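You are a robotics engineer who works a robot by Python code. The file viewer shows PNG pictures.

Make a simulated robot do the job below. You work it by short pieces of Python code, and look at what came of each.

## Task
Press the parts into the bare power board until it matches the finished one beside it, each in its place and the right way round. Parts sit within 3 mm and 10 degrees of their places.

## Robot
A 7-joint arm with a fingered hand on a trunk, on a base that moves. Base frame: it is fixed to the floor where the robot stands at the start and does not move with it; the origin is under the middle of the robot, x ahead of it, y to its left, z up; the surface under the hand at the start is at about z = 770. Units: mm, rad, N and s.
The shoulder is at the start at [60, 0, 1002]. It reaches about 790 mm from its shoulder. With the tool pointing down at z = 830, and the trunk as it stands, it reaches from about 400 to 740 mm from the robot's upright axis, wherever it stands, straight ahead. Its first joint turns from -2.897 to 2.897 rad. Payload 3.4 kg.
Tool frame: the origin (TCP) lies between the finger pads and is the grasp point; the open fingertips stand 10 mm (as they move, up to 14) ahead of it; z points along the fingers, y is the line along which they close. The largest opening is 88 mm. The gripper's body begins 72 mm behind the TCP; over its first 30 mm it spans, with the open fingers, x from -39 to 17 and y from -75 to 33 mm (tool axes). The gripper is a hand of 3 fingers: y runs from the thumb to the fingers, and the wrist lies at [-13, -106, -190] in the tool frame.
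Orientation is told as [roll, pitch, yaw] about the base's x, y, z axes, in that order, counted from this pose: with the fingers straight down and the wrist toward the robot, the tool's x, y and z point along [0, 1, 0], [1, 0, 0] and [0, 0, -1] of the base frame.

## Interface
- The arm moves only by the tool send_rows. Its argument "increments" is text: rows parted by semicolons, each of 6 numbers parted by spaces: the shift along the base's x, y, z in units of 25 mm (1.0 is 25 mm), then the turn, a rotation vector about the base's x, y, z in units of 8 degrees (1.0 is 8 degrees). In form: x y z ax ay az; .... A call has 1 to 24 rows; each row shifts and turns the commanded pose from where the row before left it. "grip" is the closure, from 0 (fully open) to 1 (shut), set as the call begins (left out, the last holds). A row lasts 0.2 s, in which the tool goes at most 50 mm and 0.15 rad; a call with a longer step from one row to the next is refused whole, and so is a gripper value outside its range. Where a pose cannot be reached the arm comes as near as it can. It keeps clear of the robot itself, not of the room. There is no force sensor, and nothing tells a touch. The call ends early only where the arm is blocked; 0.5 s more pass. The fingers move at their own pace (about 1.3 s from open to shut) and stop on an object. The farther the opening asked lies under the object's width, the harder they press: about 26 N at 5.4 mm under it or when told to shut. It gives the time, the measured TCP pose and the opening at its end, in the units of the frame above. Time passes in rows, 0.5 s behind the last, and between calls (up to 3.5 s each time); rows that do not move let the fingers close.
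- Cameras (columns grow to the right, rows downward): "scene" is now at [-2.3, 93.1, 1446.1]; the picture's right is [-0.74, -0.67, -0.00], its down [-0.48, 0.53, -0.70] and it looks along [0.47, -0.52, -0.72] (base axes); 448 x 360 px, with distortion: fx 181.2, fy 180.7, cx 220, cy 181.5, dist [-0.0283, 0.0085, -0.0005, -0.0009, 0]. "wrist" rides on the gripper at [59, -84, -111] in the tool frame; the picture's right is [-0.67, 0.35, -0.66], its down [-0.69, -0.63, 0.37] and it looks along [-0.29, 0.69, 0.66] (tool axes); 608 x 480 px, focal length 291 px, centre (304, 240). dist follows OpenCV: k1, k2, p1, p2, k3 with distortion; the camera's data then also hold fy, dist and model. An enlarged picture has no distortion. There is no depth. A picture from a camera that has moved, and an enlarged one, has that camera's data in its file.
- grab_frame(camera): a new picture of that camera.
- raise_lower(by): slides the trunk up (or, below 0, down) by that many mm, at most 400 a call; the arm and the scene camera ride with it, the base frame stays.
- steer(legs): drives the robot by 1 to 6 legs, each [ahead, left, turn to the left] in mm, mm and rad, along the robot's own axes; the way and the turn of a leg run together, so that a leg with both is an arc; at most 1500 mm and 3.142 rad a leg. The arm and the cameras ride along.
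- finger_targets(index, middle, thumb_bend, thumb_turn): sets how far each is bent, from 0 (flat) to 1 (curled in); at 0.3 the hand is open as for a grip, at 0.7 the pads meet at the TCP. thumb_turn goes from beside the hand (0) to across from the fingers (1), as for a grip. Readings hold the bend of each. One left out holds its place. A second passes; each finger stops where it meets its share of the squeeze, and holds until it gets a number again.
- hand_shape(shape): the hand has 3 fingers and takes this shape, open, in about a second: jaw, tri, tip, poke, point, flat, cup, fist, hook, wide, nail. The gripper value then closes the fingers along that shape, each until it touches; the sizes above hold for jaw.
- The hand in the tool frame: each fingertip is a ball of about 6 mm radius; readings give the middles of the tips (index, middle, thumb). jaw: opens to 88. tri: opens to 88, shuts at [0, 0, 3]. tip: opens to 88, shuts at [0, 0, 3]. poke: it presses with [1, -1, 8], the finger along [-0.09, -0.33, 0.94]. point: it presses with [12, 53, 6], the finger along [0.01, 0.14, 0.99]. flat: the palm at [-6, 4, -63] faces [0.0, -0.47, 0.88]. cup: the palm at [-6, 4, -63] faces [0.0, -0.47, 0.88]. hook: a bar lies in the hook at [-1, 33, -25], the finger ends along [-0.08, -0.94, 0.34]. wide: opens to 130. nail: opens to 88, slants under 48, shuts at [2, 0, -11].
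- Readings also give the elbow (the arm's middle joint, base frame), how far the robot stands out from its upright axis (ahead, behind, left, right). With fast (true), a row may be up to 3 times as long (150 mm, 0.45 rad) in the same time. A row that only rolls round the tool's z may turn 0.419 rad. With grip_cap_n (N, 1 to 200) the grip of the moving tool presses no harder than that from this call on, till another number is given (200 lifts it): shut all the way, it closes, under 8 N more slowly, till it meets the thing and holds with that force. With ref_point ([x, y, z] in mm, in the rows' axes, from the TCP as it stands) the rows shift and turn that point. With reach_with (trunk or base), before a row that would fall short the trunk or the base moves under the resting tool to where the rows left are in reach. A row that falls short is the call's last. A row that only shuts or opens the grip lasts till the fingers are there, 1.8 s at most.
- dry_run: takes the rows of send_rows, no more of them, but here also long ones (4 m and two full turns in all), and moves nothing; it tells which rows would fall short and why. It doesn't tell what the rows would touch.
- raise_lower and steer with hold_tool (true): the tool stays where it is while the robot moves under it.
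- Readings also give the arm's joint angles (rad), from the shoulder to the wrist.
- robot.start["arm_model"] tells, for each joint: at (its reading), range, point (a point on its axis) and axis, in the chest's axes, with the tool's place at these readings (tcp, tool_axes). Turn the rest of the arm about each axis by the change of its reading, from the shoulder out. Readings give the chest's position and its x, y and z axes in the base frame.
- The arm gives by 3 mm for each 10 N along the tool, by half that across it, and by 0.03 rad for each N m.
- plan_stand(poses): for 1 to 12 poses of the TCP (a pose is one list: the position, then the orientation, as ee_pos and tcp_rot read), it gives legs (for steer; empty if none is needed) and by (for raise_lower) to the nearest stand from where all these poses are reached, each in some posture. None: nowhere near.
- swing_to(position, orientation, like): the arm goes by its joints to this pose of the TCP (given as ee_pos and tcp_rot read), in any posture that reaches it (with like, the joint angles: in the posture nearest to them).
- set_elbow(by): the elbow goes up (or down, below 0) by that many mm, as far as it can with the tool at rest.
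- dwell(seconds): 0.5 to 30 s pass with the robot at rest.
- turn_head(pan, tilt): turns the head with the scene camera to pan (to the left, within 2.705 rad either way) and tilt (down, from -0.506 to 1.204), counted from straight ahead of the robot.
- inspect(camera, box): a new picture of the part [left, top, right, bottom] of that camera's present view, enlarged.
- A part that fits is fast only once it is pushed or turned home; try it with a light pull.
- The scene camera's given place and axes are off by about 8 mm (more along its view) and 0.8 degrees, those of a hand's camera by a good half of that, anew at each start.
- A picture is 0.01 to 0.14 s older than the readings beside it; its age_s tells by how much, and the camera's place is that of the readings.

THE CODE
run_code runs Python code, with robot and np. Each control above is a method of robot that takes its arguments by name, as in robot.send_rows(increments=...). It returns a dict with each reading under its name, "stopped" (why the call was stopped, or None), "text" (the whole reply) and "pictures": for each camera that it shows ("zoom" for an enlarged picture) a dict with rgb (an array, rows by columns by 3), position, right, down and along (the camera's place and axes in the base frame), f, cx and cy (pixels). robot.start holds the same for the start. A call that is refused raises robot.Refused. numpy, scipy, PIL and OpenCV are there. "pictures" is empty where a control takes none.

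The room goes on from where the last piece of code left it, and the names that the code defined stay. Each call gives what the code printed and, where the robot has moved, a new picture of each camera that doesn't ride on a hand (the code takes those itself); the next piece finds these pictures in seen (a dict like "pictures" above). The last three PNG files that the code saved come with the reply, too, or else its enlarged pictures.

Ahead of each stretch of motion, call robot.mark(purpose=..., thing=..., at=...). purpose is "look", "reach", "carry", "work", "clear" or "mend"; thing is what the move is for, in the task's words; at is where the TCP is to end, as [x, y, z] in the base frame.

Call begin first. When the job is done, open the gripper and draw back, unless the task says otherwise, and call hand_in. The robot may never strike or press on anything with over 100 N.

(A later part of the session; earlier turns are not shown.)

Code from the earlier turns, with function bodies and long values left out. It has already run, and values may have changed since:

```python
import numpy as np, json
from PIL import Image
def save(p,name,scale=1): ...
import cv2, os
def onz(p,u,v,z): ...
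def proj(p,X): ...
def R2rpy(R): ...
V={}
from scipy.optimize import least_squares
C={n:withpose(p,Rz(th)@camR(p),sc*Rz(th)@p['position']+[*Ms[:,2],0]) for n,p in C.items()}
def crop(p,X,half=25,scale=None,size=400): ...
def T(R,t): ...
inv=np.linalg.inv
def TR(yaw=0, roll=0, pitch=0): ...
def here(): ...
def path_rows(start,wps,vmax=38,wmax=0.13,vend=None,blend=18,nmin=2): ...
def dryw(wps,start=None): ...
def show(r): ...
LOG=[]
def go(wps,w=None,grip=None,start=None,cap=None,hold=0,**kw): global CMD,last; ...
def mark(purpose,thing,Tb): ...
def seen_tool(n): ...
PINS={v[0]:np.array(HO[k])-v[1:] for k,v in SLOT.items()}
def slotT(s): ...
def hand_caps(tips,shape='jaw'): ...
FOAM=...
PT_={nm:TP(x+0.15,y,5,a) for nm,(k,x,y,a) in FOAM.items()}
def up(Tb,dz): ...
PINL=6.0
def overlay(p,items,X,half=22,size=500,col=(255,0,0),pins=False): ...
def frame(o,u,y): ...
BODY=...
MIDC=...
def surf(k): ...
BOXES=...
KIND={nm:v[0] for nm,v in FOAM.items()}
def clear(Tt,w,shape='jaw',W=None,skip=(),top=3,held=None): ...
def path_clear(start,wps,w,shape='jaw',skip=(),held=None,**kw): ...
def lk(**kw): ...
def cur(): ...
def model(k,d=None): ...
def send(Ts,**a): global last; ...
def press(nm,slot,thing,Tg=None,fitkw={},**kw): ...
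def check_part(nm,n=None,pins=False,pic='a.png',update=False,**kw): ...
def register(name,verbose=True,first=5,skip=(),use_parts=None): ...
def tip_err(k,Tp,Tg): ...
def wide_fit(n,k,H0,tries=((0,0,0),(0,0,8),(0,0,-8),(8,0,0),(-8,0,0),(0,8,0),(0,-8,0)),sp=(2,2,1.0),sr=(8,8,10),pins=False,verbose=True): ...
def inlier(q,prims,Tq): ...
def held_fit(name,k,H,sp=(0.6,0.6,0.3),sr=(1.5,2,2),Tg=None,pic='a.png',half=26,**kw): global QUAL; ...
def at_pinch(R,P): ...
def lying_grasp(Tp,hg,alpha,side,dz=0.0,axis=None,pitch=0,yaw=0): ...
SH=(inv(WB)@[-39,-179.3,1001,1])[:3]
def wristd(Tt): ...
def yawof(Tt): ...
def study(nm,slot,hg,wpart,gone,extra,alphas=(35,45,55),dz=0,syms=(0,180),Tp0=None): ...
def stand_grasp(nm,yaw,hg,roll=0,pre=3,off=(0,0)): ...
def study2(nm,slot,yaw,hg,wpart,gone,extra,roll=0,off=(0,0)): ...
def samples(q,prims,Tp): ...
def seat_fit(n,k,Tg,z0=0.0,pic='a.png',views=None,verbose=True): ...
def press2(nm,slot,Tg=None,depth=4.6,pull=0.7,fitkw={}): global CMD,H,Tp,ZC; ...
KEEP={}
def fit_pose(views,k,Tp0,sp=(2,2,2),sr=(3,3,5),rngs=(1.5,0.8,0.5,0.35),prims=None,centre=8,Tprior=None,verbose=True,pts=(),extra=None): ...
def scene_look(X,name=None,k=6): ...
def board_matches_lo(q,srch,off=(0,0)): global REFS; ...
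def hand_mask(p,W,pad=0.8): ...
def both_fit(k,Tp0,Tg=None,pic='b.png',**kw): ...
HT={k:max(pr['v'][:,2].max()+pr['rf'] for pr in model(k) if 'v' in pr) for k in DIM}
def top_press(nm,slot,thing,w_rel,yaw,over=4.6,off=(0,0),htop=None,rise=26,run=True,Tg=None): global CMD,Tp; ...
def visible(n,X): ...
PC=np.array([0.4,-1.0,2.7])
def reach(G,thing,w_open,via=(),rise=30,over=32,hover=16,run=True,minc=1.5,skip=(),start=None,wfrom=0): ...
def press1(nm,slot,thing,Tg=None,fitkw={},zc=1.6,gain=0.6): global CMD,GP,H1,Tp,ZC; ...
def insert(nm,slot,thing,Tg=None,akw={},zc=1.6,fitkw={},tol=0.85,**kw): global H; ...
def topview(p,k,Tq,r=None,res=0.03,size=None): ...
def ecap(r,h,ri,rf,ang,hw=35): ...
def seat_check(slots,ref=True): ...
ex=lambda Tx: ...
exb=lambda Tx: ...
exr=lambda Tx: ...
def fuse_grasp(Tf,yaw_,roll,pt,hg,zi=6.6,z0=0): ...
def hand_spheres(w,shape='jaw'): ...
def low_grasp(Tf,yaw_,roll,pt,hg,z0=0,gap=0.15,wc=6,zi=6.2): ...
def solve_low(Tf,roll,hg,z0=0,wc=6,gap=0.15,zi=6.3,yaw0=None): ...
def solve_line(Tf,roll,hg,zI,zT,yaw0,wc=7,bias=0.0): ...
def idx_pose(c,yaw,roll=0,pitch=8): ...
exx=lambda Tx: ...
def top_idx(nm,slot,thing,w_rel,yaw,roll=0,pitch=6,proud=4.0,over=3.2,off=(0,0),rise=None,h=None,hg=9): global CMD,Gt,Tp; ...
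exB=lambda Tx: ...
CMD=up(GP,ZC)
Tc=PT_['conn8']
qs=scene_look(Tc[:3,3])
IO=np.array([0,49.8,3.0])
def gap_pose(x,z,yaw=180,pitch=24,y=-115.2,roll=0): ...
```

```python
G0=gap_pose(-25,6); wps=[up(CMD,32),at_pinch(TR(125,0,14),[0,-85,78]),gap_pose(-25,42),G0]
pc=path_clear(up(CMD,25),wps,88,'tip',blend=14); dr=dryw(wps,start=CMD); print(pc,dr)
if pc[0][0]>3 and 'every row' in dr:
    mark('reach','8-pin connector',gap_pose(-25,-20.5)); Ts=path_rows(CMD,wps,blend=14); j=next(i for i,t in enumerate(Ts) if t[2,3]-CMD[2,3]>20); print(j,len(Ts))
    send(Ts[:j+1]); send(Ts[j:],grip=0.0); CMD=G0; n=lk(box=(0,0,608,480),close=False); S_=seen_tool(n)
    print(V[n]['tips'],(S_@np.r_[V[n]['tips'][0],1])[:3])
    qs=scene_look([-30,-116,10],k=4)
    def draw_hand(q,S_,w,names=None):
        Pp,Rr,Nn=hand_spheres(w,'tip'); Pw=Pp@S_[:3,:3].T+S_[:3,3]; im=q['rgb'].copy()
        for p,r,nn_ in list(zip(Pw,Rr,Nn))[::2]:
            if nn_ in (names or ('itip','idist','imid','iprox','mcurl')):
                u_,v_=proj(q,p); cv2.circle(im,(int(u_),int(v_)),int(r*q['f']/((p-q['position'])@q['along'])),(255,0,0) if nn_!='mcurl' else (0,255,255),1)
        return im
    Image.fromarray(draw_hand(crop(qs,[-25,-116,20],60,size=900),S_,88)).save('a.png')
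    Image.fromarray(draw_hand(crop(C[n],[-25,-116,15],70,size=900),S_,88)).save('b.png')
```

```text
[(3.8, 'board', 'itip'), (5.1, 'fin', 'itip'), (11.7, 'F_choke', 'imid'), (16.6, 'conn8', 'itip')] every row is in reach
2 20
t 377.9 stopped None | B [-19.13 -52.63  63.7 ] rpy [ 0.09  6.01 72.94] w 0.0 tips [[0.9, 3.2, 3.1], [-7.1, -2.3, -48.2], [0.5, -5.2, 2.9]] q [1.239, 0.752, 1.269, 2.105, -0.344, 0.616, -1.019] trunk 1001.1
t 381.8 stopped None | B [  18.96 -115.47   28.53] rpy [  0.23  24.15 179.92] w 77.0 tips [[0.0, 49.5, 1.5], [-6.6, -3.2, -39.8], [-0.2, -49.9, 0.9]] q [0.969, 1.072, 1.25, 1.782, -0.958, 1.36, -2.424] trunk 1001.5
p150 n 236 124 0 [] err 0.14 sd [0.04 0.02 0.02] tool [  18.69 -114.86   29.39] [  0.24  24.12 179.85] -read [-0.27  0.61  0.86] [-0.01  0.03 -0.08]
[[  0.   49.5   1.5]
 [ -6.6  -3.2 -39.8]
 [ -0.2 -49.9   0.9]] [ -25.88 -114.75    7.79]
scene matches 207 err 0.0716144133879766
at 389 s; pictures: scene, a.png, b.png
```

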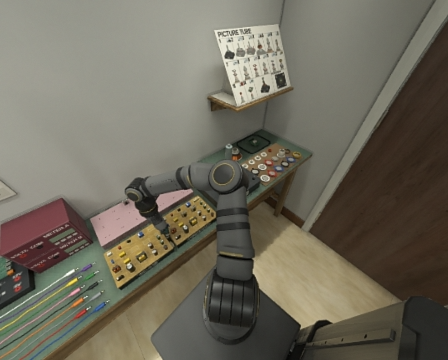

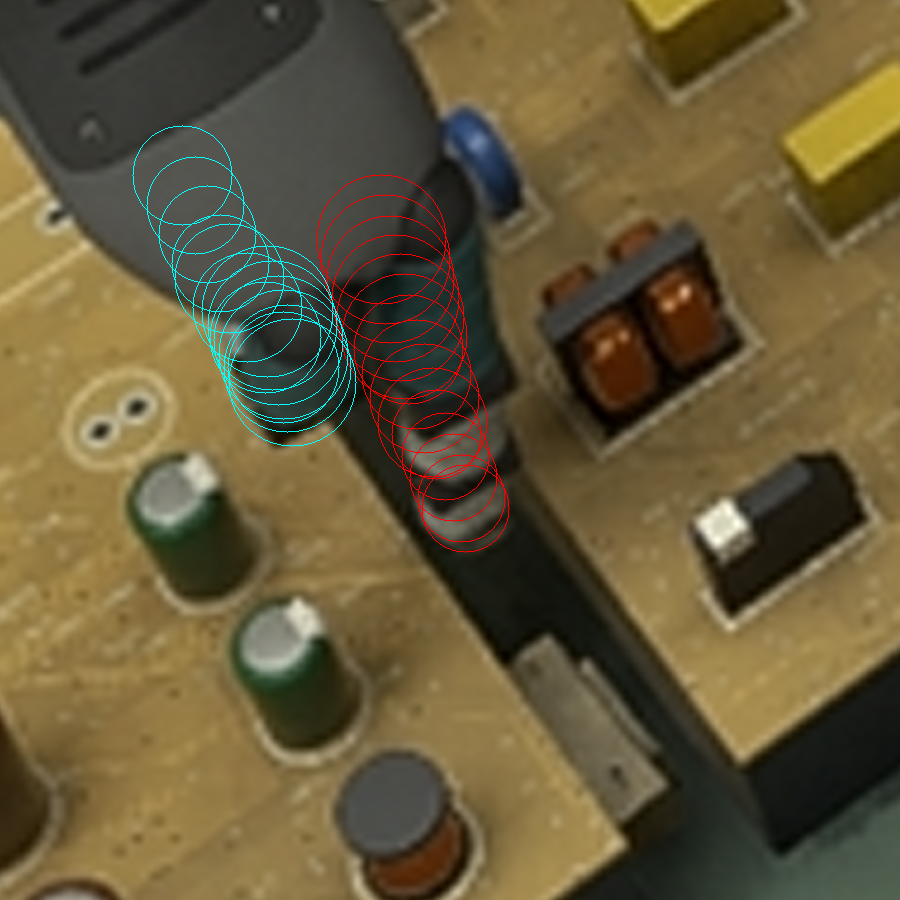

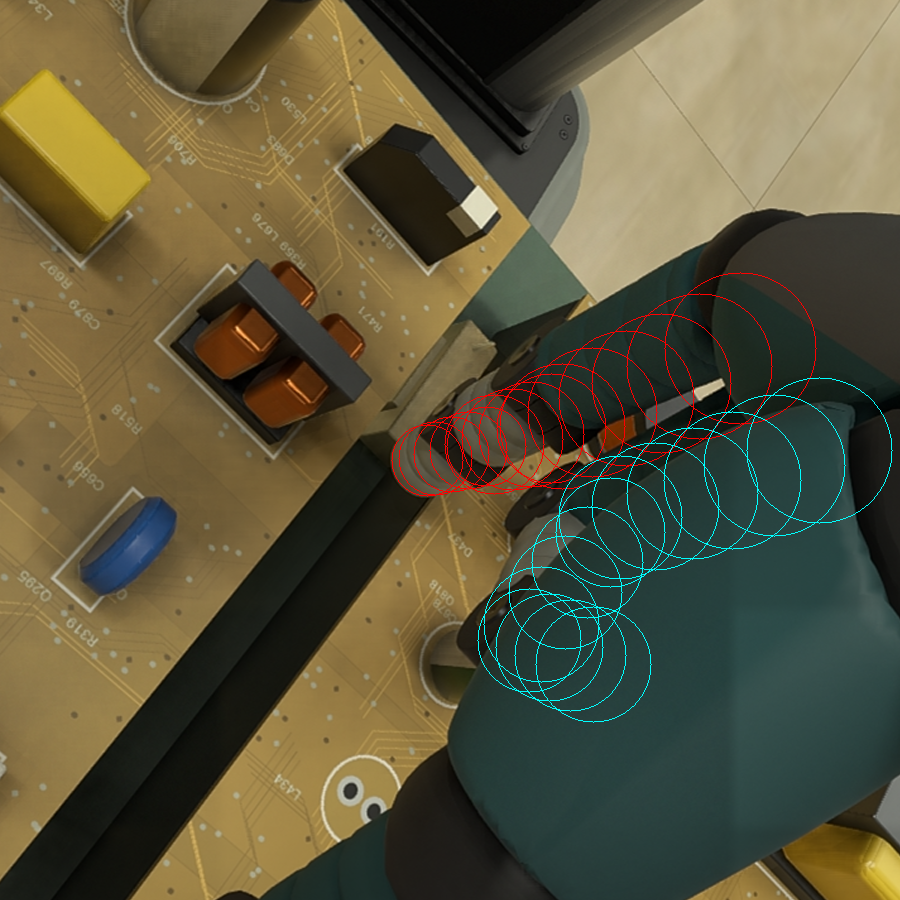

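```python
qs=scene_look([-26,-116,22],k=6); q1=crop(qs,[-26,-116,22],30,size=1000); im=(np.clip(q1['rgb']/150.,0,1)**0.8*255).astype(np.uint8).copy()
for Y in (-107.5,-116,-124.5):
    for z in np.arange(0,50,1.0):
        u_,v_=proj(q1,[-26,Y,z]); cv2.circle(im,(int(u_),int(v_)),3 if z%10==0 else 1,(255,0,0),-1)
Image.fromarray(im).save('a.png')
q2=crop(C[n],[-26,-116,22],32,size=1000); im=(np.clip(q2['rgb']/150.,0,1)**0.8*255).astype(np.uint8).copy()
for X_ in (-36,-26,-16):
    for z in np.arange(0,50,1.0):
        u_,v_=proj(q2,[X_,-122.5,z]); cv2.circle(im,(int(u_),int(v_)),3 if z%10==0 else 1,(255,0,0),-1)
Image.fromarray(im).save('b.png')
```

```text
scene matches 162 err 0.07059994028621086
at 391 s; pictures: a.png, b.png
```

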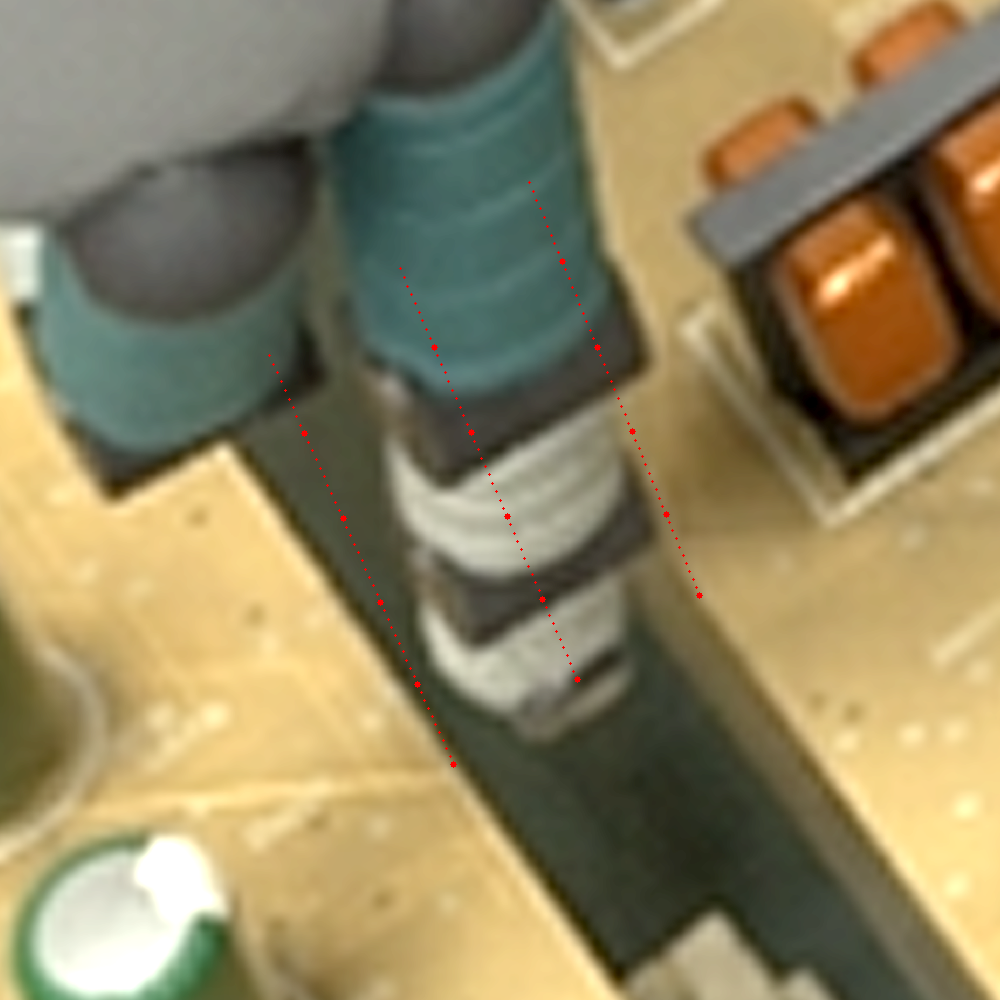

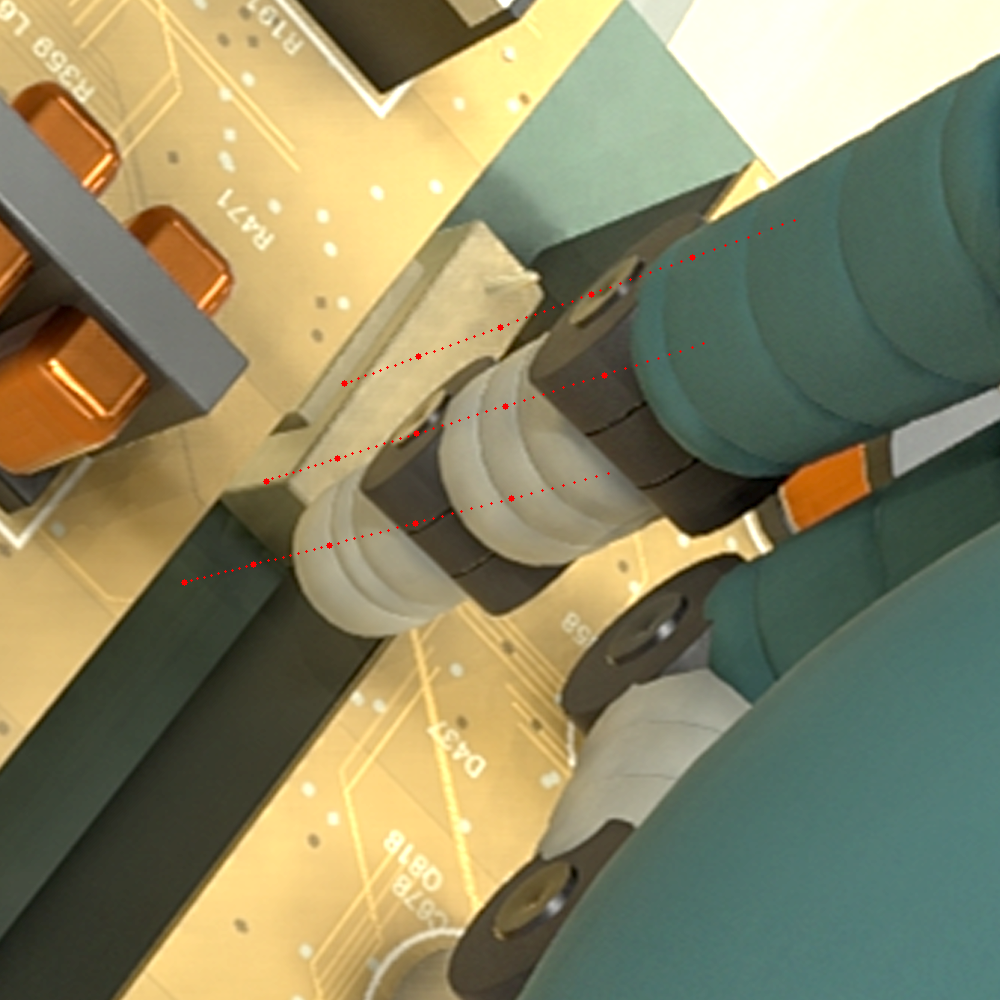

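```python
IO=np.array([0,49.6,2.0]); S_=seen_tool(cur())
gp=lambda x,z,y=-114.6: gap_pose(x,z,180,24,y,1.2)
go([gp(-25.5,2),gp(-25.5,-18)],start=S_,vmax=8,blend=1); n=lk(k=2,box=(0,0,608,480),close=False); S_=seen_tool(n); print('tip',(S_@np.r_[IO,1])[:3],V[n]['tips'][0],(S_-gp(-25.5,-18))[:3,3])
qs=scene_look([-40,-116,-5],k=6); ims=[overlay(p,[('conn8',PT_['conn8'])],[-40,-114,-8],half=36,size=750,pins=True)['rgb'] for p in (qs,C[n])]
Image.fromarray((np.clip(np.hstack(ims)/170.,0,1)**0.8*255).astype(np.uint8)).save('a.png')
```

```text
t 394.5 stopped None | B [  19.34 -114.32    2.93] rpy [   1.15   24.21 -179.34] w 77.0 tips [[0.0, 49.5, 1.5], [-6.6, -3.2, -39.8], [-0.2, -49.9, 0.9]] q [0.934, 1.107, 1.19, 1.778, -1.004, 1.314, -2.414] trunk 1001.5
p151 n 192 103 0 [] err 0.11 sd [0.04 0.02 0.02] tool [  19.49 -114.64    3.82] [   1.02   24.17 -179.32] -read [ 0.15 -0.32  0.89] [0.11 0.04 0.07]
tip [ -24.94 -115.2   -18.31] [ 0.  49.5  1.5] [ 0.5  -0.5  -0.18]
scene matches 142 err 0.055393067977454066
at 400 s; pictures: scene, a.png
```

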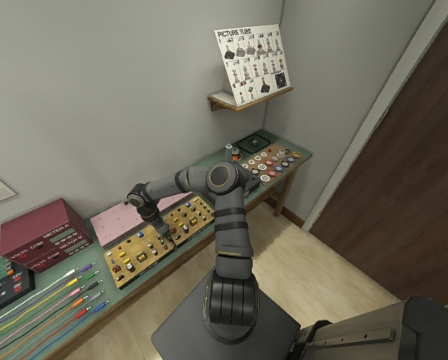

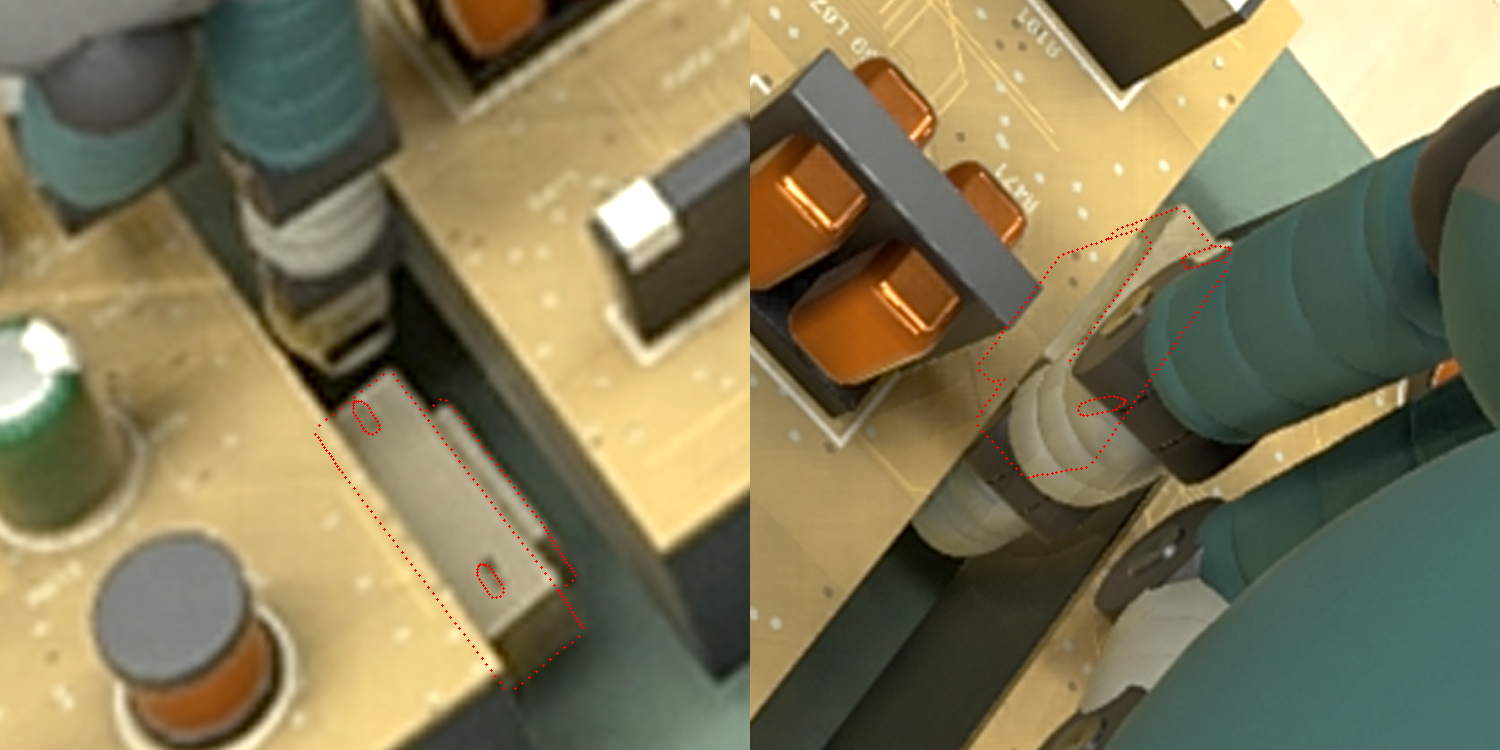

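```python
mark('work','8-pin connector',gp(-63,-18)); go([gp(-49,-18.2,-114.7)],start=S_,vmax=5); n=lk(k=2,box=(0,0,608,480),close=False); S_=seen_tool(n); print('tip',(S_@np.r_[IO,1])[:3],V[n]['tips'][0])
Tc=T(np.eye(3),[-20,0,0])@PT_['conn8']
qs=scene_look([-65,-116,-15],k=6); ims=[overlay(p,[('conn8',Tc)],[-68,-114,-15],half=36,size=750,pins=True)['rgb'] for p in (qs,C[n])]
Image.fromarray((np.clip(np.hstack(ims)/190.,0,1)**0.8*255).astype(np.uint8)).save('a.png')
```

```text
t 401.8 stopped None | B [  -4.28 -113.73    4.11] rpy [   1.55   23.75 -179.11] w 77.0 tips [[0.0, 49.5, 1.5], [-6.6, -3.2, -39.8], [-0.2, -49.9, 0.9]] q [0.984, 1.066, 1.204, 1.89, -0.995, 1.283, -2.374] trunk 1001.5
p152 n 191 99 0 [] err 0.26 sd [0.06 0.03 0.03] tool [  -4.57 -113.95    3.61] [   1.44   23.76 -179.58] -read [-0.29 -0.21 -0.5 ] [ 0.1  -0.01 -0.43]
tip [ -49.16 -114.32  -18.2 ] [ 0.  49.5  1.5]
scene matches 102 err 0.07167975086919388
at 407 s; pictures: scene, a.png
```

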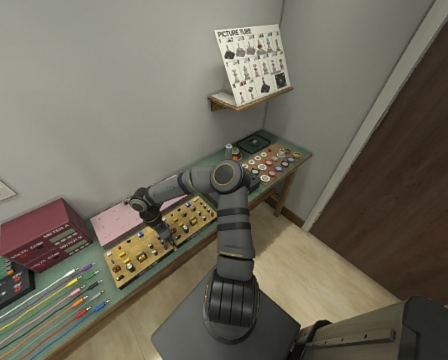

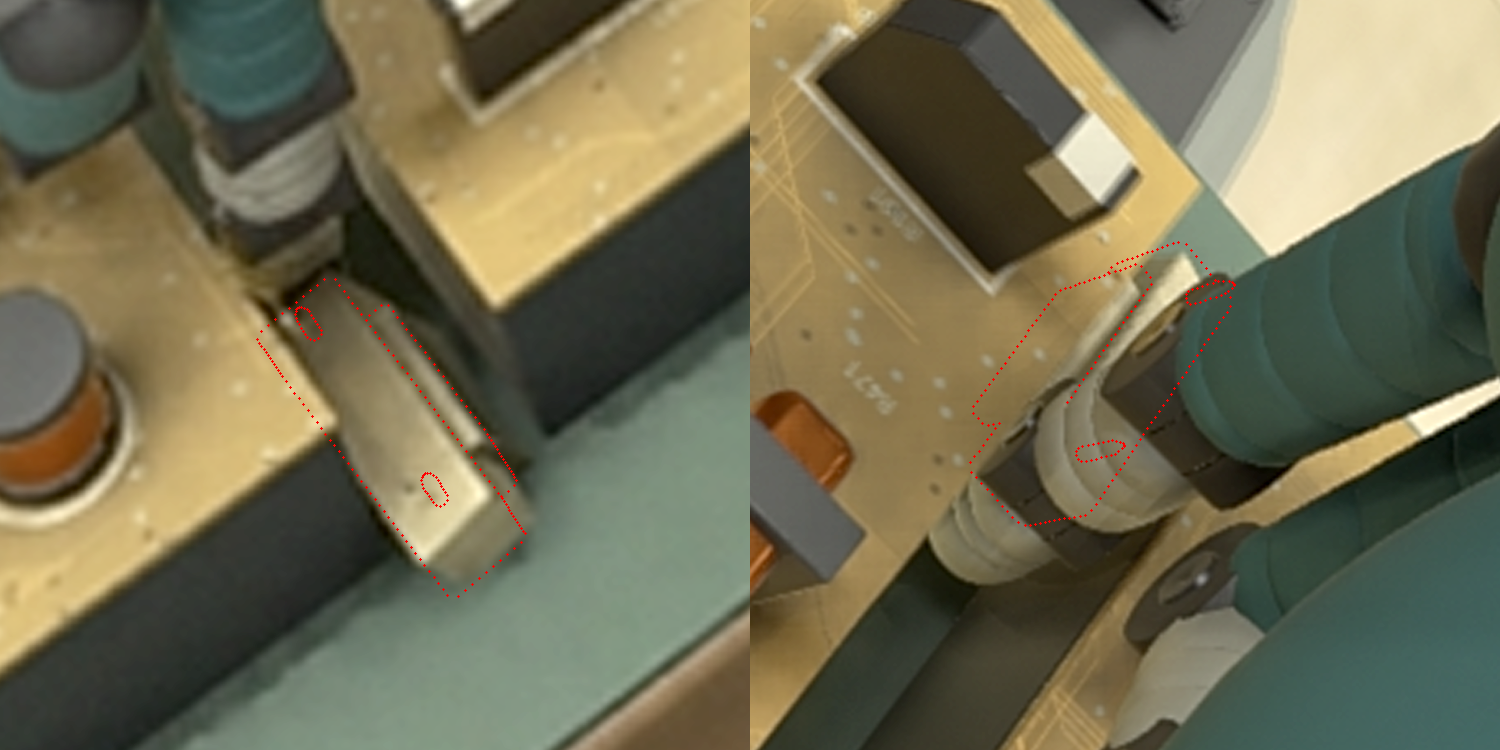

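```python
q1=crop(qs,[-68,-114,-15],36,size=750); print([onz(q1,*uv,-30) for uv in((552,748),(748,603))],[onz(q1,*uv,0) for uv in((335,415),(497,308))],[onz(q1,*uv,-30) for uv in((545,438),(170,750))])
a=np.radians(13.5); T0=frame([-69.5,-111.3,-18.3],[0,-np.sin(a),-np.cos(a)],[1,0,0]); 
if T0[1,0]<0: T0=frame([-69.5,-111.3,-18.3],[0,-np.sin(a),-np.cos(a)],[-1,0,0])
def exC(Tx): return np.array([((Tx@[x,y,z,1])[2]+30)/0.1 for x,z,yy in((-4.4,13.05,8.8),(4.36,10.92,15)) for y in(-yy,yy)])
Tc=fit_pose([qs],'conn8',T0,sp=(1.5,1.5,1),sr=(4,4,5),rngs=(1.2,0.8,0.5),extra=exC); print(Tc)
save(overlay(qs,[('conn8',Tc)],[-68,-114,-15],half=30,size=750,pins=True),'a.png')
```

```text
[array([-103.05, -109.1 ,  -30.  ]), array([-103.45, -130.68,  -30.  ])] [array([ -76.94, -107.64,   -0.  ]), array([ -77.89, -124.59,    0.  ])] [array([ -76.5 , -124.69,  -30.  ]), array([-79.34, -81.75, -30.  ])]
conn8 pos [ -69.65 -111.72  -18.36] rpy [-180.    13.6   91.8] inl ['29/179'] med 0.18 sd [0.6  0.63 2.29] [0.42 0.57 0.12]
[[  -0.03    1.      0.01  -69.65]
 [   0.97    0.03   -0.24 -111.72]
 [  -0.24   -0.     -0.97  -18.36]
 [   0.      0.      0.      1.  ]]
at 407 s; pictures: a.png
```

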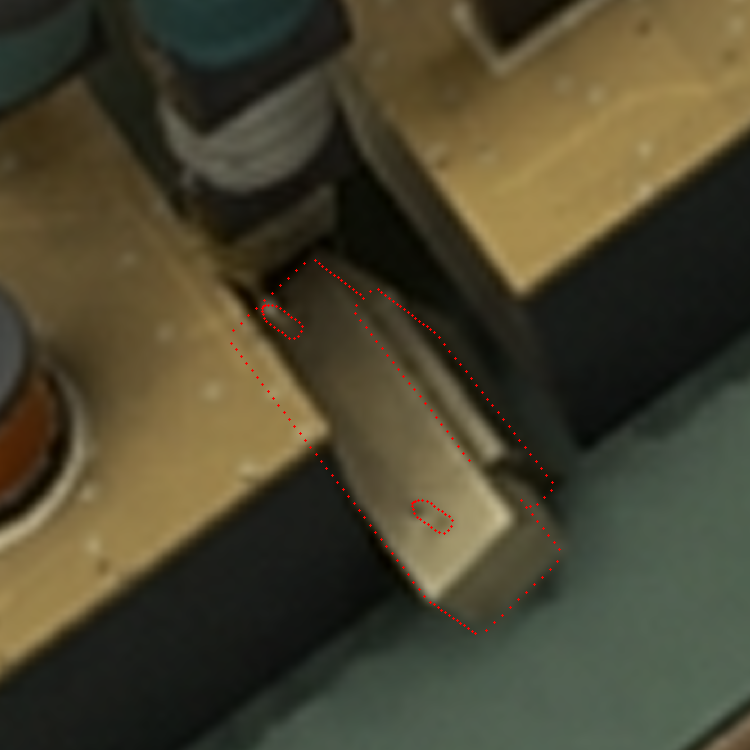

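```python
go([gp(-65.6,-18.6,-114.5)],start=S_,vmax=4); n=lk(k=2,box=(0,0,608,480),close=False); S_=seen_tool(n); print('tip',(S_@np.r_[IO,1])[:3],V[n]['tips'][0])
Tc2=T(np.eye(3),[-16.3,0,0])@Tc
qs=scene_look([-82,-116,-20],k=6); ims=[overlay(p,[('conn8',Tc2)],[-82,-114,-20],half=32,size=750,pins=True)['rgb'] for p in (qs,C[n])]
Image.fromarray((np.clip(np.hstack(ims)/190.,0,1)**0.8*255).astype(np.uint8)).save('a.png')
```

```text
t 410.6 stopped None | B [ -20.87 -114.85    4.21] rpy [   1.55   23.98 -179.11] w 77.0 tips [[0.0, 49.5, 1.5], [-6.6, -3.2, -39.8], [-0.2, -49.9, 0.9]] q [1.025, 1.038, 1.218, 1.967, -0.993, 1.253, -2.347] trunk 1001.5
p153 n 163 91 0 [] err 0.13 sd [0.05 0.02 0.02] tool [ -21.07 -114.01    4.04] [   1.55   23.86 -179.13] -read [-0.21  0.84 -0.17] [ 0.    0.12 -0.02]
tip [ -65.62 -114.74  -17.85] [ 0.  49.5  1.5]
scene matches 75 err 0.06517776895675659
at 416 s; pictures: scene, a.png
```

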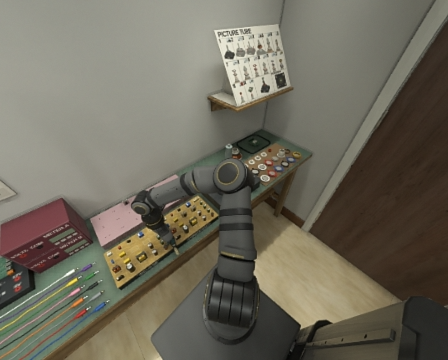

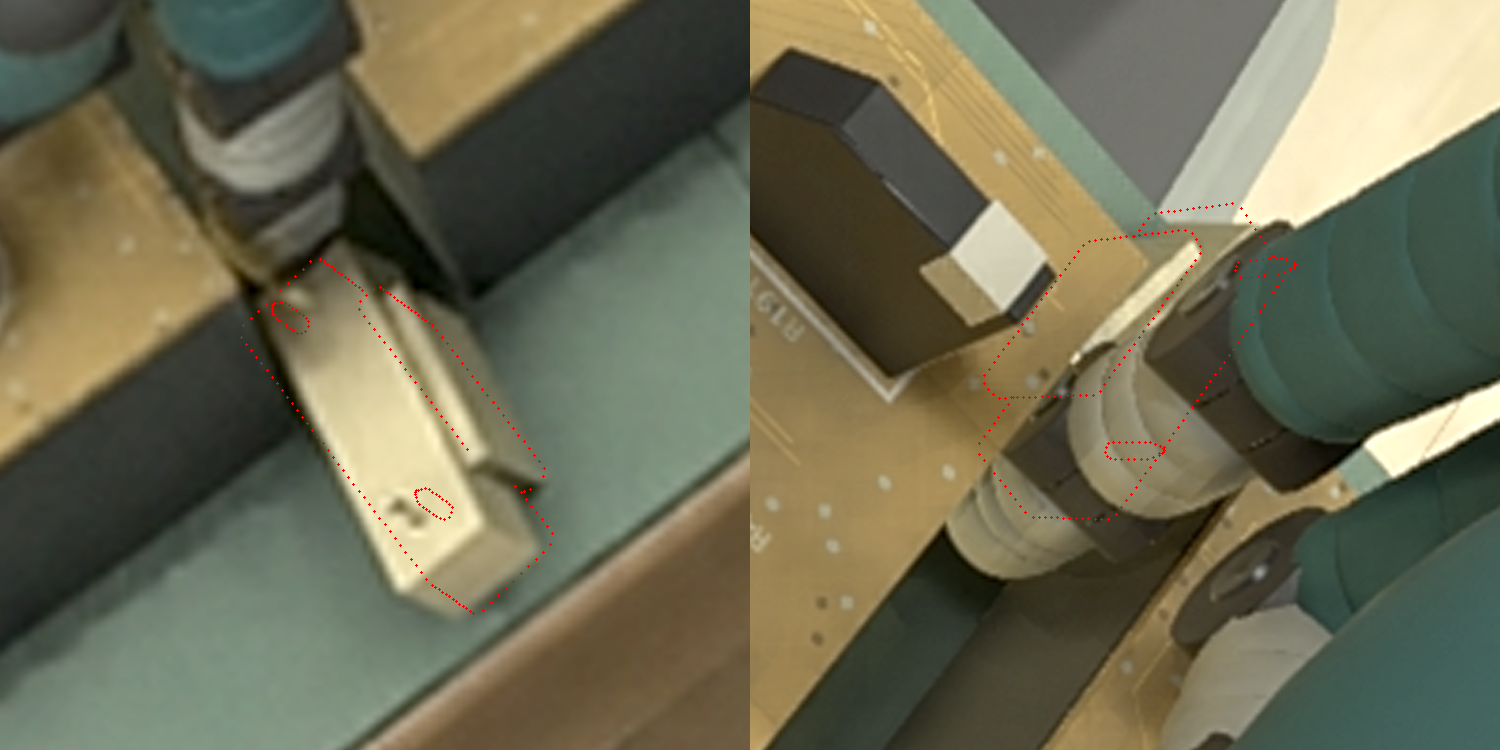

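```python
q1=crop(qs,[-82,-114,-20],32,size=750)
pts=[(q1,(4.36,-14.97,0),np.array([398,591.]),0.15),(q1,(-4.36,-14.97,0),np.array([489,520.]),0.15),(q1,(-4.36,14.97,0),np.array([338,238.]),0.25),(q1,(-4.36,-14.97,10.92),np.array([543,552.]),0.25),(q1,(4.36,-14.97,10.92),np.array([450,617.]),0.25)]
Tc=fit_pose([qs],'conn8',Tc2,sp=(3,3,1),sr=(4,4,15),rngs=(0.6,0.4),extra=exC,pts=pts); print(Tc); PT_['conn8']=Tc
save(overlay(qs,[('conn8',Tc)],[-82,-114,-20],half=30,size=750,pins=True),'a.png')
def box_grasp(Tp,pI,pT,roll,yaw0,wc):
    a=wc/2; ti=np.array([0.6,a+5.0,3.3]); tt=np.array([0.6,-a-6.0,2.2]); I=(Tp@np.r_[pI,1])[:3]; Th=(Tp@np.r_[pT,1])[:3]; d=(I-Th)/np.linalg.norm(I-Th)
    x=least_squares(lambda x: TR(x[0],roll,x[1])@(ti-tt)/np.linalg.norm(ti-tt)-d,[yaw0,0]).x; R=TR(x[0],roll,x[1]); G=T(R,(I+Th)/2-R@(ti+tt)/2)
    print('yaw %.1f pitch %.1f'%tuple(x),'index',(G@np.r_[ti,1])[:3].round(1),'thumb',(G@np.r_[tt,1])[:3].round(1)); return G
for roll in (-22,-27,-32):
    G=box_grasp(Tc,(8.8,-2.5,3.2),(-11.4,-2.5,3.6),roll,80,9); print(roll,wristd(G),clear(G,21,'tip',skip=('conn8',),top=4),dryw([up(S_,45),up(G,60),G],start=S_))
    Hc=inv(G)@Tc
    for psi in (0,30):
        # stand on the rear end: part y down, x along the pinch
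        e=np.array([np.cos(np.radians(psi)),np.sin(np.radians(psi)),0]); Ts_=T(np.c_[e,[0,0,-1],np.cross(e,[0,0,-1])],[150,-10,20]); Gd=Ts_@inv(Hc)
        print('    stand',psi,'u',Ts_[:3,2],np.degrees(R2rpy(Gd[:3,:3])),wristd(Gd),clear(Gd,19,'tip',skip=('conn8',),top=3))
```

```text
conn8 pos [ -85.12 -111.78  -18.39] rpy [179.93  14.36  83.5 ] inl ['76/181'] med 0.15 sd [0.24 0.52 0.34] [0.09 0.1  0.06]
[[   0.11    0.99   -0.03  -85.12]
 [   0.96   -0.11   -0.25 -111.78]
 [  -0.25    0.     -0.97  -18.39]
 [   0.      0.      0.      1.  ]]
yaw 89.0 pitch 11.1 index [ -86.7 -103.9  -23.7] thumb [ -88.9 -123.3  -19.1]
-22 231 [(-0.4, 'bench', 'itip'), (1.5, 'board', 'mcurl'), (4.3, 'fin', 'tdist'), (10.9, 'drum', 'mcurl')] would fall short: row 2, 3 (row 2: joint 4 at its end (1 is at the shoulder); short by 4.0 mm and 0.052 rad; the last pose is in reach with the trunk moved by 50.0 mm; with reach_with the robot looks for a place from which the rows are in reach)
    stand 0 u [-0.  1.  0.] [67.47 -1.21 -4.04] 433 [(7.3, 'F_hs1', 'wrist'), (9.1, 'foam', 'mcurl'), (10.5, 'F_conn2', 'flange')]
    stand 30 u [-0.5   0.87  0.  ] [67.47 -1.21 25.96] 534 [(9.1, 'foam', 'mcurl'), (37.3, 'hsA', 'palm'), (42.7, 'F_ntc', 'wrist')]
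yaw 90.4 pitch 11.7 index [ -86.7 -103.9  -23.7] thumb [ -88.9 -123.3  -19.1]
-27 217 [(-0.4, 'bench', 'itip'), (2.3, 'board', 'itip'), (4.3, 'fin', 'tdist'), (13.8, 'drum', 'mcurl')] would fall short: row 2, 3 (row 2: joint 4 at its end (1 is at the shoulder); short by 9.0 mm and 0.157 rad; the last pose is in reach with the trunk moved by 50.0 mm; with reach_with the robot looks for a place from which the rows are in reach)
    stand 0 u [-0.  1.  0.] [62.31 -1.46 -3.92] 427 [(9.4, 'foam', 'nail'), (22.0, 'F_conn2', 'flange'), (24.0, 'F_hs1', 'wrist')]
    stand 30 u [-0.5   0.87  0.  ] [62.31 -1.46 26.08] 527 [(9.4, 'foam', 'nail'), (41.1, 'hsA', 'palm'), (44.4, 'bench', 'nail')]
yaw 92.0 pitch 12.5 index [ -86.7 -103.9  -23.7] thumb [ -88.9 -123.3  -19.1]
-32 205 [(-0.3, 'bench', 'itip'), (2.3, 'board', 'itip'), (4.1, 'fin', 'nail'), (16.6, 'drum', 'mcurl')] would fall short: row 2, 3 (row 2: joint 4 at its end (1 is at the shoulder); short by 13.0 mm and 0.279 rad; the last pose is in reach with the trunk moved by 100.0 mm; with reach_with the robot looks for a place from which the rows are in reach)
    stand 0 u [-0.  1.  0.] [57.13 -1.71 -3.78] 422 [(8.9, 'foam', 'nail'), (33.5, 'F_conn2', 'flange'), (42.0, 'F_x1', 'wrist')]
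    stand 30 u [-0.5   0.87  0.  ] [57.13 -1.71 26.22] 518 [(8.9, 'foam', 'nail'), (43.9, 'bench', 'nail'), (44.9, 'hsA', 'palm')]
at 418 s; pictures: scene, a.png
```

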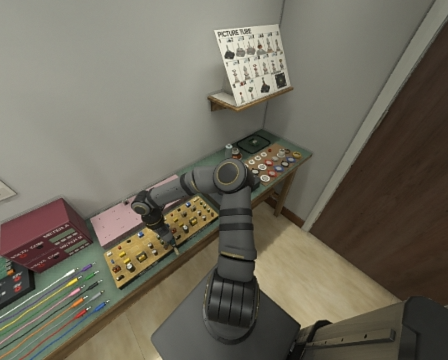

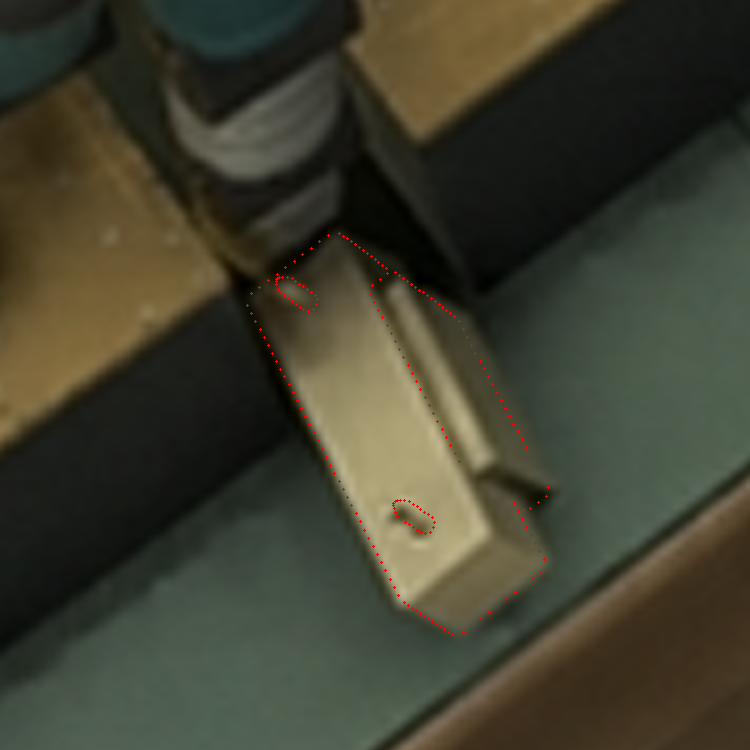

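```python
mark('clear','8-pin connector',gp(-62,90)); go([gp(-62.5,-16,-114.7),gp(-62,8,-114.7)],start=S_,vmax=12,blend=2)
last=robot.raise_lower(by=80); show(last); LOG.append({k:v for k,v in last.items() if k!='pictures'})
SH=SH+np.array([0,0,80.]); S_=here(); print(S_[:3,3])
G=box_grasp(Tc,(8.8,-2.5,2.9),(-11.4,-2.5,4.6),-29,80,9); print(wristd(G),clear(G,21,'tip',skip=('conn8',),top=4))
wps=[up(G,62),up(G,12)]; print(path_clear(S_,wps,21,'tip',blend=12),dryw(wps+[G],start=S_))
Hc=inv(G)@Tc
for psi in (0,15):
    e=np.array([np.cos(np.radians(psi)),np.sin(np.radians(psi)),0]); Ts_=T(np.c_[e,[0,0,-1],np.cross(e,[0,0,-1])],[150,-10,20]); Gd=Ts_@inv(Hc)
    print('    stand',psi,np.degrees(R2rpy(Gd[:3,:3])),wristd(Gd),clear(Gd,19,'tip',skip=('conn8',),top=3))
    for roll in (-48,-55):
        G2=box_grasp(Ts_,(8.8,0,7),(-11.4,0,7),roll,psi,9); P=slotT('conn8')@inv(Ts_)@G2
        print('       regrasp',roll,wristd(G2),clear(G2,21,'tip',skip=('conn8',),top=3),'place',np.degrees(R2rpy(P[:3,:3])),wristd(P),clear(up(P,3.5),17,'tip',skip=('conn8',),top=3))
```

```text
t 419.8 stopped None | B [ -17.52 -115.16   30.01] rpy [   1.09   24.32 -179.85] w 77.0 tips [[0.0, 49.5, 1.5], [-6.6, -3.2, -39.8], [-0.2, -49.9, 0.9]] q [1.063, 1.012, 1.29, 1.96, -0.955, 1.306, -2.356] trunk 1001.2
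t 421.5 stopped None | B [ -17.94 -114.49  109.31] rpy [   1.21   24.32 -179.85] w 77.0 tips [[0.0, 49.5, 1.5], [-6.6, -3.2, -39.8], [-0.2, -49.9, 0.9]] q [1.063, 1.016, 1.29, 1.96, -0.958, 1.306, -2.354] trunk 1082.2
[ -17.94 -114.49  109.31]
yaw 88.9 pitch 7.8 index [ -86.7 -103.9  -23.4] thumb [ -89.  -123.5  -20. ]
253 [(0.4, 'bench', 'itip'), (2.3, 'board', 'itip'), (4.3, 'fin', 'tdist'), (14.9, 'drum', 'mcurl')]
[(2.3, 'board', 'itip'), (4.3, 'fin', 'tdist'), (7.2, 'conn8', 'itip'), (12.4, 'bench', 'itip')] would fall short: row 1 (row 1: joint 4 at its end (1 is at the shoulder); short by 6.0 mm and 0.087 rad; another posture of the arm reaches the last pose; with reach_with the robot looks for a place from which the rows are in reach)
    stand 0 [60.66 -1.54 -7.55] 446 [(9.2, 'foam', 'nail'), (25.7, 'F_conn2', 'flange'), (31.8, 'F_x1', 'wrist')]
yaw -0.0 pitch -3.1 index [158.7  -3.   20. ] thumb [138.7  -3.   20. ]
       regrasp -48 504 [(6.2, 'foam', 'nail'), (25.0, 'conn2', 'cam'), (31.5, 'board', 'cam')] place [42.04 -2.34 -2.11] 370 [(0.9, 'board', 'nail'), (19.5, 'fin', 'mcurl'), (20.6, 'gA', 'tprox')]
yaw -0.0 pitch -3.1 index [158.7  -3.   20. ] thumb [138.7  -3.   20. ]
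       regrasp -55 517 [(6.8, 'foam', 'nail'), (15.1, 'conn2', 'cam'), (17.9, 'board', 'cam')] place [35.04 -2.58 -1.81] 359 [(0.6, 'board', 'nail'), (20.4, 'gA', 'tprox'), (22.8, 'fin', 'mcurl')]
    stand 15 [60.66 -1.54  7.45] 489 [(9.2, 'foam', 'nail'), (30.7, 'F_hs1', 'wrist'), (33.6, 'F_conn2', 'flange')]
yaw 15.0 pitch -3.1 index [156.6  -1.   20. ] thumb [137.3  -6.2  20. ]
       regrasp -48 461 [(6.2, 'foam', 'nail'), (13.8, 'mov', 'cam'), (24.8, 'xB', 'cam')] place [42.04 -2.34 -2.11] 370 [(0.9, 'board', 'nail'), (19.5, 'fin', 'mcurl'), (20.6, 'gA', 'tprox')]
yaw 15.0 pitch -3.1 index [156.6  -1.   20. ] thumb [137.3  -6.2  20. ]
       regrasp -55 471 [(-1.2, 'mov', 'cam'), (6.8, 'foam', 'nail'), (15.4, 'board', 'cam')] place [35.04 -2.58 -1.81] 359 [(0.6, 'board', 'nail'), (20.4, 'gA', 'tprox'), (22.8, 'fin', 'mcurl')]
at 422 s; pictures: scene
```

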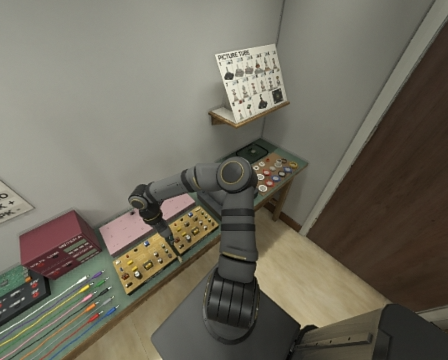

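```python
cP=(G@np.r_[PC,1])[:3]
hi=at_pinch(TR(95,-12,10),cP+[0,0,62]); md=at_pinch(TR(89,-26,8),cP+[-1.5,0,28]); wps=[hi,md,up(G,9)]
pc=path_clear(S_,wps,21,'tip',blend=10); dr=dryw(wps+[G],start=S_); print(pc,dr)
if pc[0][0]>1.5 and 'every row' in dr:
    mark('reach','8-pin connector',G); go(wps,start=S_,w=21,blend=10,vmax=30); n=lk(box=(0,0,608,480)); S_=seen_tool(n); print((S_-up(G,9))[:3,3],clear(S_,21,'tip',skip=('conn8',)))
    save(overlay(C[n],[('conn8',Tc)],Tc[:3,3],half=36,size=900,pins=True),'a.png')
```

```text
[(2.3, 'board', 'itip'), (4.3, 'fin', 'tdist'), (5.6, 'conn8', 'itip'), (9.4, 'bench', 'itip')] every row is in reach
t 428.1 stopped None | B [ -88.82 -113.85  -10.73] rpy [-29.31   6.82  85.26] w 23.5 tips [[0.1, 16.7, 3.3], [-6.6, -3.2, -39.8], [0.6, -17.3, 1.8]] q [1.152, 0.887, 0.583, 2.498, -0.897, -0.335, -1.466] trunk 1082.2
p154 n 24 17 4 [] err 0.10 sd [0.08 0.05 0.07] tool [ -89.4  -113.43   -9.92] [-29.33   6.81  85.28] -read [-0.58  0.43  0.81] [ 0.01 -0.02  0.02]
[-0.81 -0.63  0.17] [(3.1, 'board', 'itip'), (5.0, 'fin', 'tdist'), (9.5, 'bench', 'itip')]
at 428 s; pictures: scene, a.png
```

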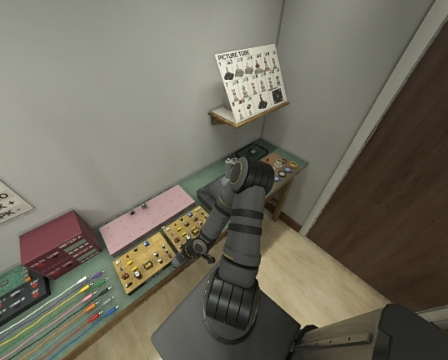

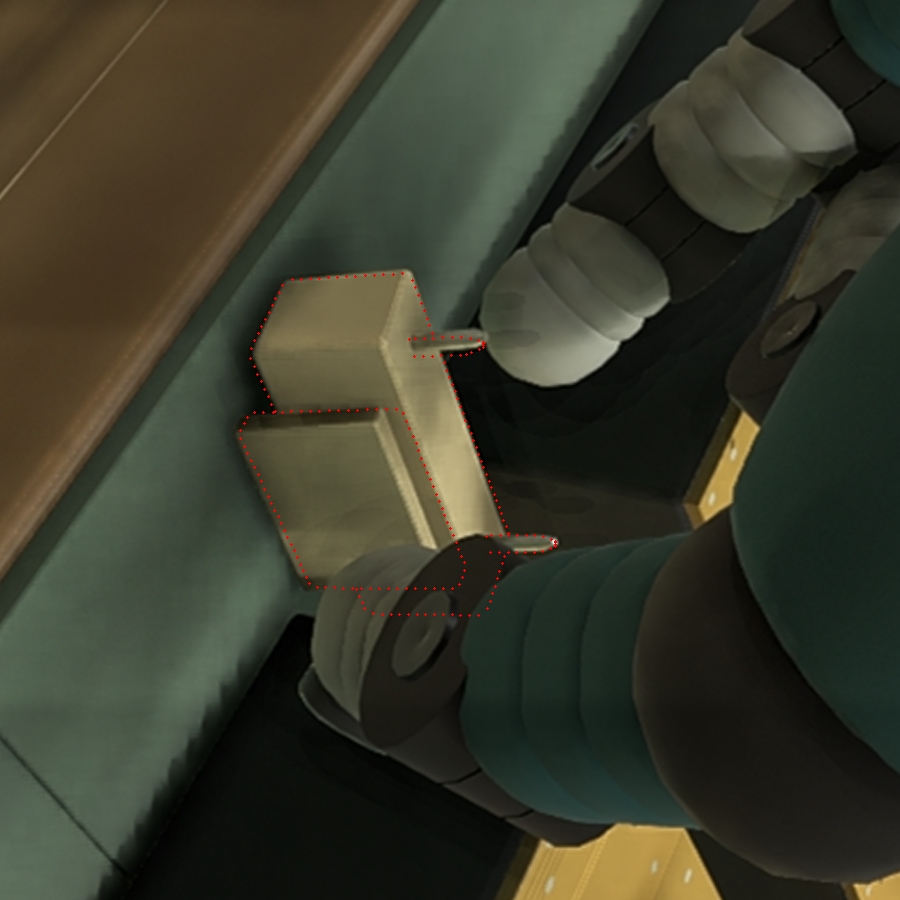

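```python
np.set_printoptions(precision=2,suppress=True)
print('Tc',Tc); print('G',G); print('md',md); print('hi',hi); print('cur',seen_tool(cur()))
print(model('conn8') if 'conn8' in KIND and False else KIND); print(model(KIND['conn8'])); print(PINS[KIND['conn8']],PINL,HT)
print({k:v[:3,3].round(1).tolist() for k,v in PT_.items()})
print(BOXES); print(FOAM.keys() if hasattr(FOAM,'keys') else FOAM)
```

```text
Tc [[   0.11    0.99   -0.03  -85.12]
 [   0.96   -0.11   -0.25 -111.78]
 [  -0.25    0.     -0.97  -18.39]
 [   0.      0.      0.      1.  ]]
G [[  -0.87    0.09    0.48  -88.6 ]
 [   0.02    0.99   -0.15 -112.79]
 [  -0.48   -0.12   -0.87  -19.09]
 [   0.      0.      0.      1.  ]]
md [[  -0.9     0.08    0.43  -89.97]
 [   0.02    0.99   -0.15 -112.79]
 [  -0.44   -0.13   -0.89    8.95]
 [   0.      0.      0.      1.  ]]
hi [[  -0.97   -0.05    0.22  -87.99]
 [  -0.09    0.98   -0.16 -112.73]
 [  -0.21   -0.17   -0.96   43.01]
 [   0.      0.      0.      1.  ]]
cur [[  -0.87    0.08    0.48  -89.4 ]
 [   0.01    0.99   -0.14 -113.43]
 [  -0.49   -0.12   -0.87   -9.92]
 [   0.      0.      0.      1.  ]]
{'xA': 'x', 'mov': 'mov', 'ntc': 'ntc', 'gA': 'g', 'hsA': 'hs', 'hsB': 'hs', 'big': 'big', 'bridge': 'bridge', 'conn2': 'conn2', 'relay': 'relay', 'gB': 'g', 'bA': 'b', 'trafo': 'trafo', 'drum': 'drum', 'fuse': 'fuse', 'choke': 'choke', 'xB': 'x', 'gC': 'g', 'conn8': 'conn8', 'bB': 'b'}
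[{'v': array([[ -4.06, -14.67,   0.3 ],
       [ -4.06, -14.67,  10.62],
       [ -4.06,  14.67,   0.3 ],
       [ -4.06,  14.67,  10.62],
       [  4.06, -14.67,   0.3 ],
       [  4.06, -14.67,  10.62],
       [  4.06,  14.67,   0.3 ],
       [  4.06,  14.67,  10.62]]), 'rf': 0.3}, {'v': array([[-6.66, -8.72,  0.1 ],
       [-6.66, -8.72, 12.95],
       [-6.66,  8.72,  0.1 ],
       [-6.66,  8.72, 12.95],
       [-4.46, -8.72,  0.1 ],
       [-4.46, -8.72, 12.95],
       [-4.46,  8.72,  0.1 ],
       [-4.46,  8.72, 12.95]]), 'rf': 0.1}]
[[  0  11]
 [  0 -11]] 6.0 {'x': np.float64(15.90764115340024), 'conn2': np.float64(14.117056650630904), 'fuse': np.float64(10.025575700240914), 'ntc': np.float64(15.797722853296744), 'mov': np.float64(16.86258981838197), 'relay': np.float64(16.051778185073218), 'conn8': np.float64(13.051383862239435), 'hs': np.float64(27.549992327747265), 'g': np.float64(20.0), 'b': np.float64(25.0), 'big': np.float64(32.0), 'drum': np.float64(15.886648088559328), 'bridge': np.float64(17.409037969787192), 'trafo': np.float64(26.91336004964509), 'choke': np.float64(20.921499978348542)}
{'xA': [-15.0, 47.0, 0.0], 'mov': [19.0, 89.0, 0.0], 'ntc': [58.2, 11.7, -0.4], 'gA': [-6.0, -86.0, 0.0], 'hsA': [250.2, -54.0, 5.0], 'hsB': [250.2, -116.0, 5.0], 'big': [-52.0, 45.0, 0.0], 'bridge': [-57.0, 87.0, 0.0], 'conn2': [56.3, 88.2, 0.0], 'relay': [54.0, -36.0, 0.0], 'gB': [-34.0, -86.0, 0.0], 'bA': [-55.0, -46.0, 0.0], 'trafo': [-35.0, -1.0, 0.0], 'drum': [-61.0, -86.0, 0.0], 'fuse': [57.0, 50.0, 0.0], 'choke': [-18.0, 86.0, 0.0], 'xB': [21.0, 51.0, 0.0], 'gC': [102.6, -125.2, -23.3], 'conn8': [-85.1, -111.8, -18.4], 'bB': [-20.0, -46.0, 0.0]}
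{'board': (-77.5, 77.5, -107.5, 107.5, -30, 0), 'fin': (-77.5, 77.5, -339.5, -124.5, -30, 0), 'foam': (110, 279.5, -335, 103, -30, 5), 'bench': (-104, 314, -1200, 900, -70, -30), 'wall': (312, 500, -2000, 2000, -800, 2000), 'meters': (173, 314, 130, 380, -30, 141), 'tube': (-66, 152, -640, -372, -30, 45), 'tube2': (-30, 110, -570, -410, -30, 125), 'neck': (10, 60, -520, -470, -30, 246), 'leads': (-95, 135, 143, 600, -30, -19)}
dict_keys(['xA', 'mov', 'ntc', 'gA', 'hsA', 'hsB', 'big', 'bridge', 'conn2', 'relay', 'gB', 'bA', 'trafo'])
at 428 s; pictures: none, as the robot has not moved
```

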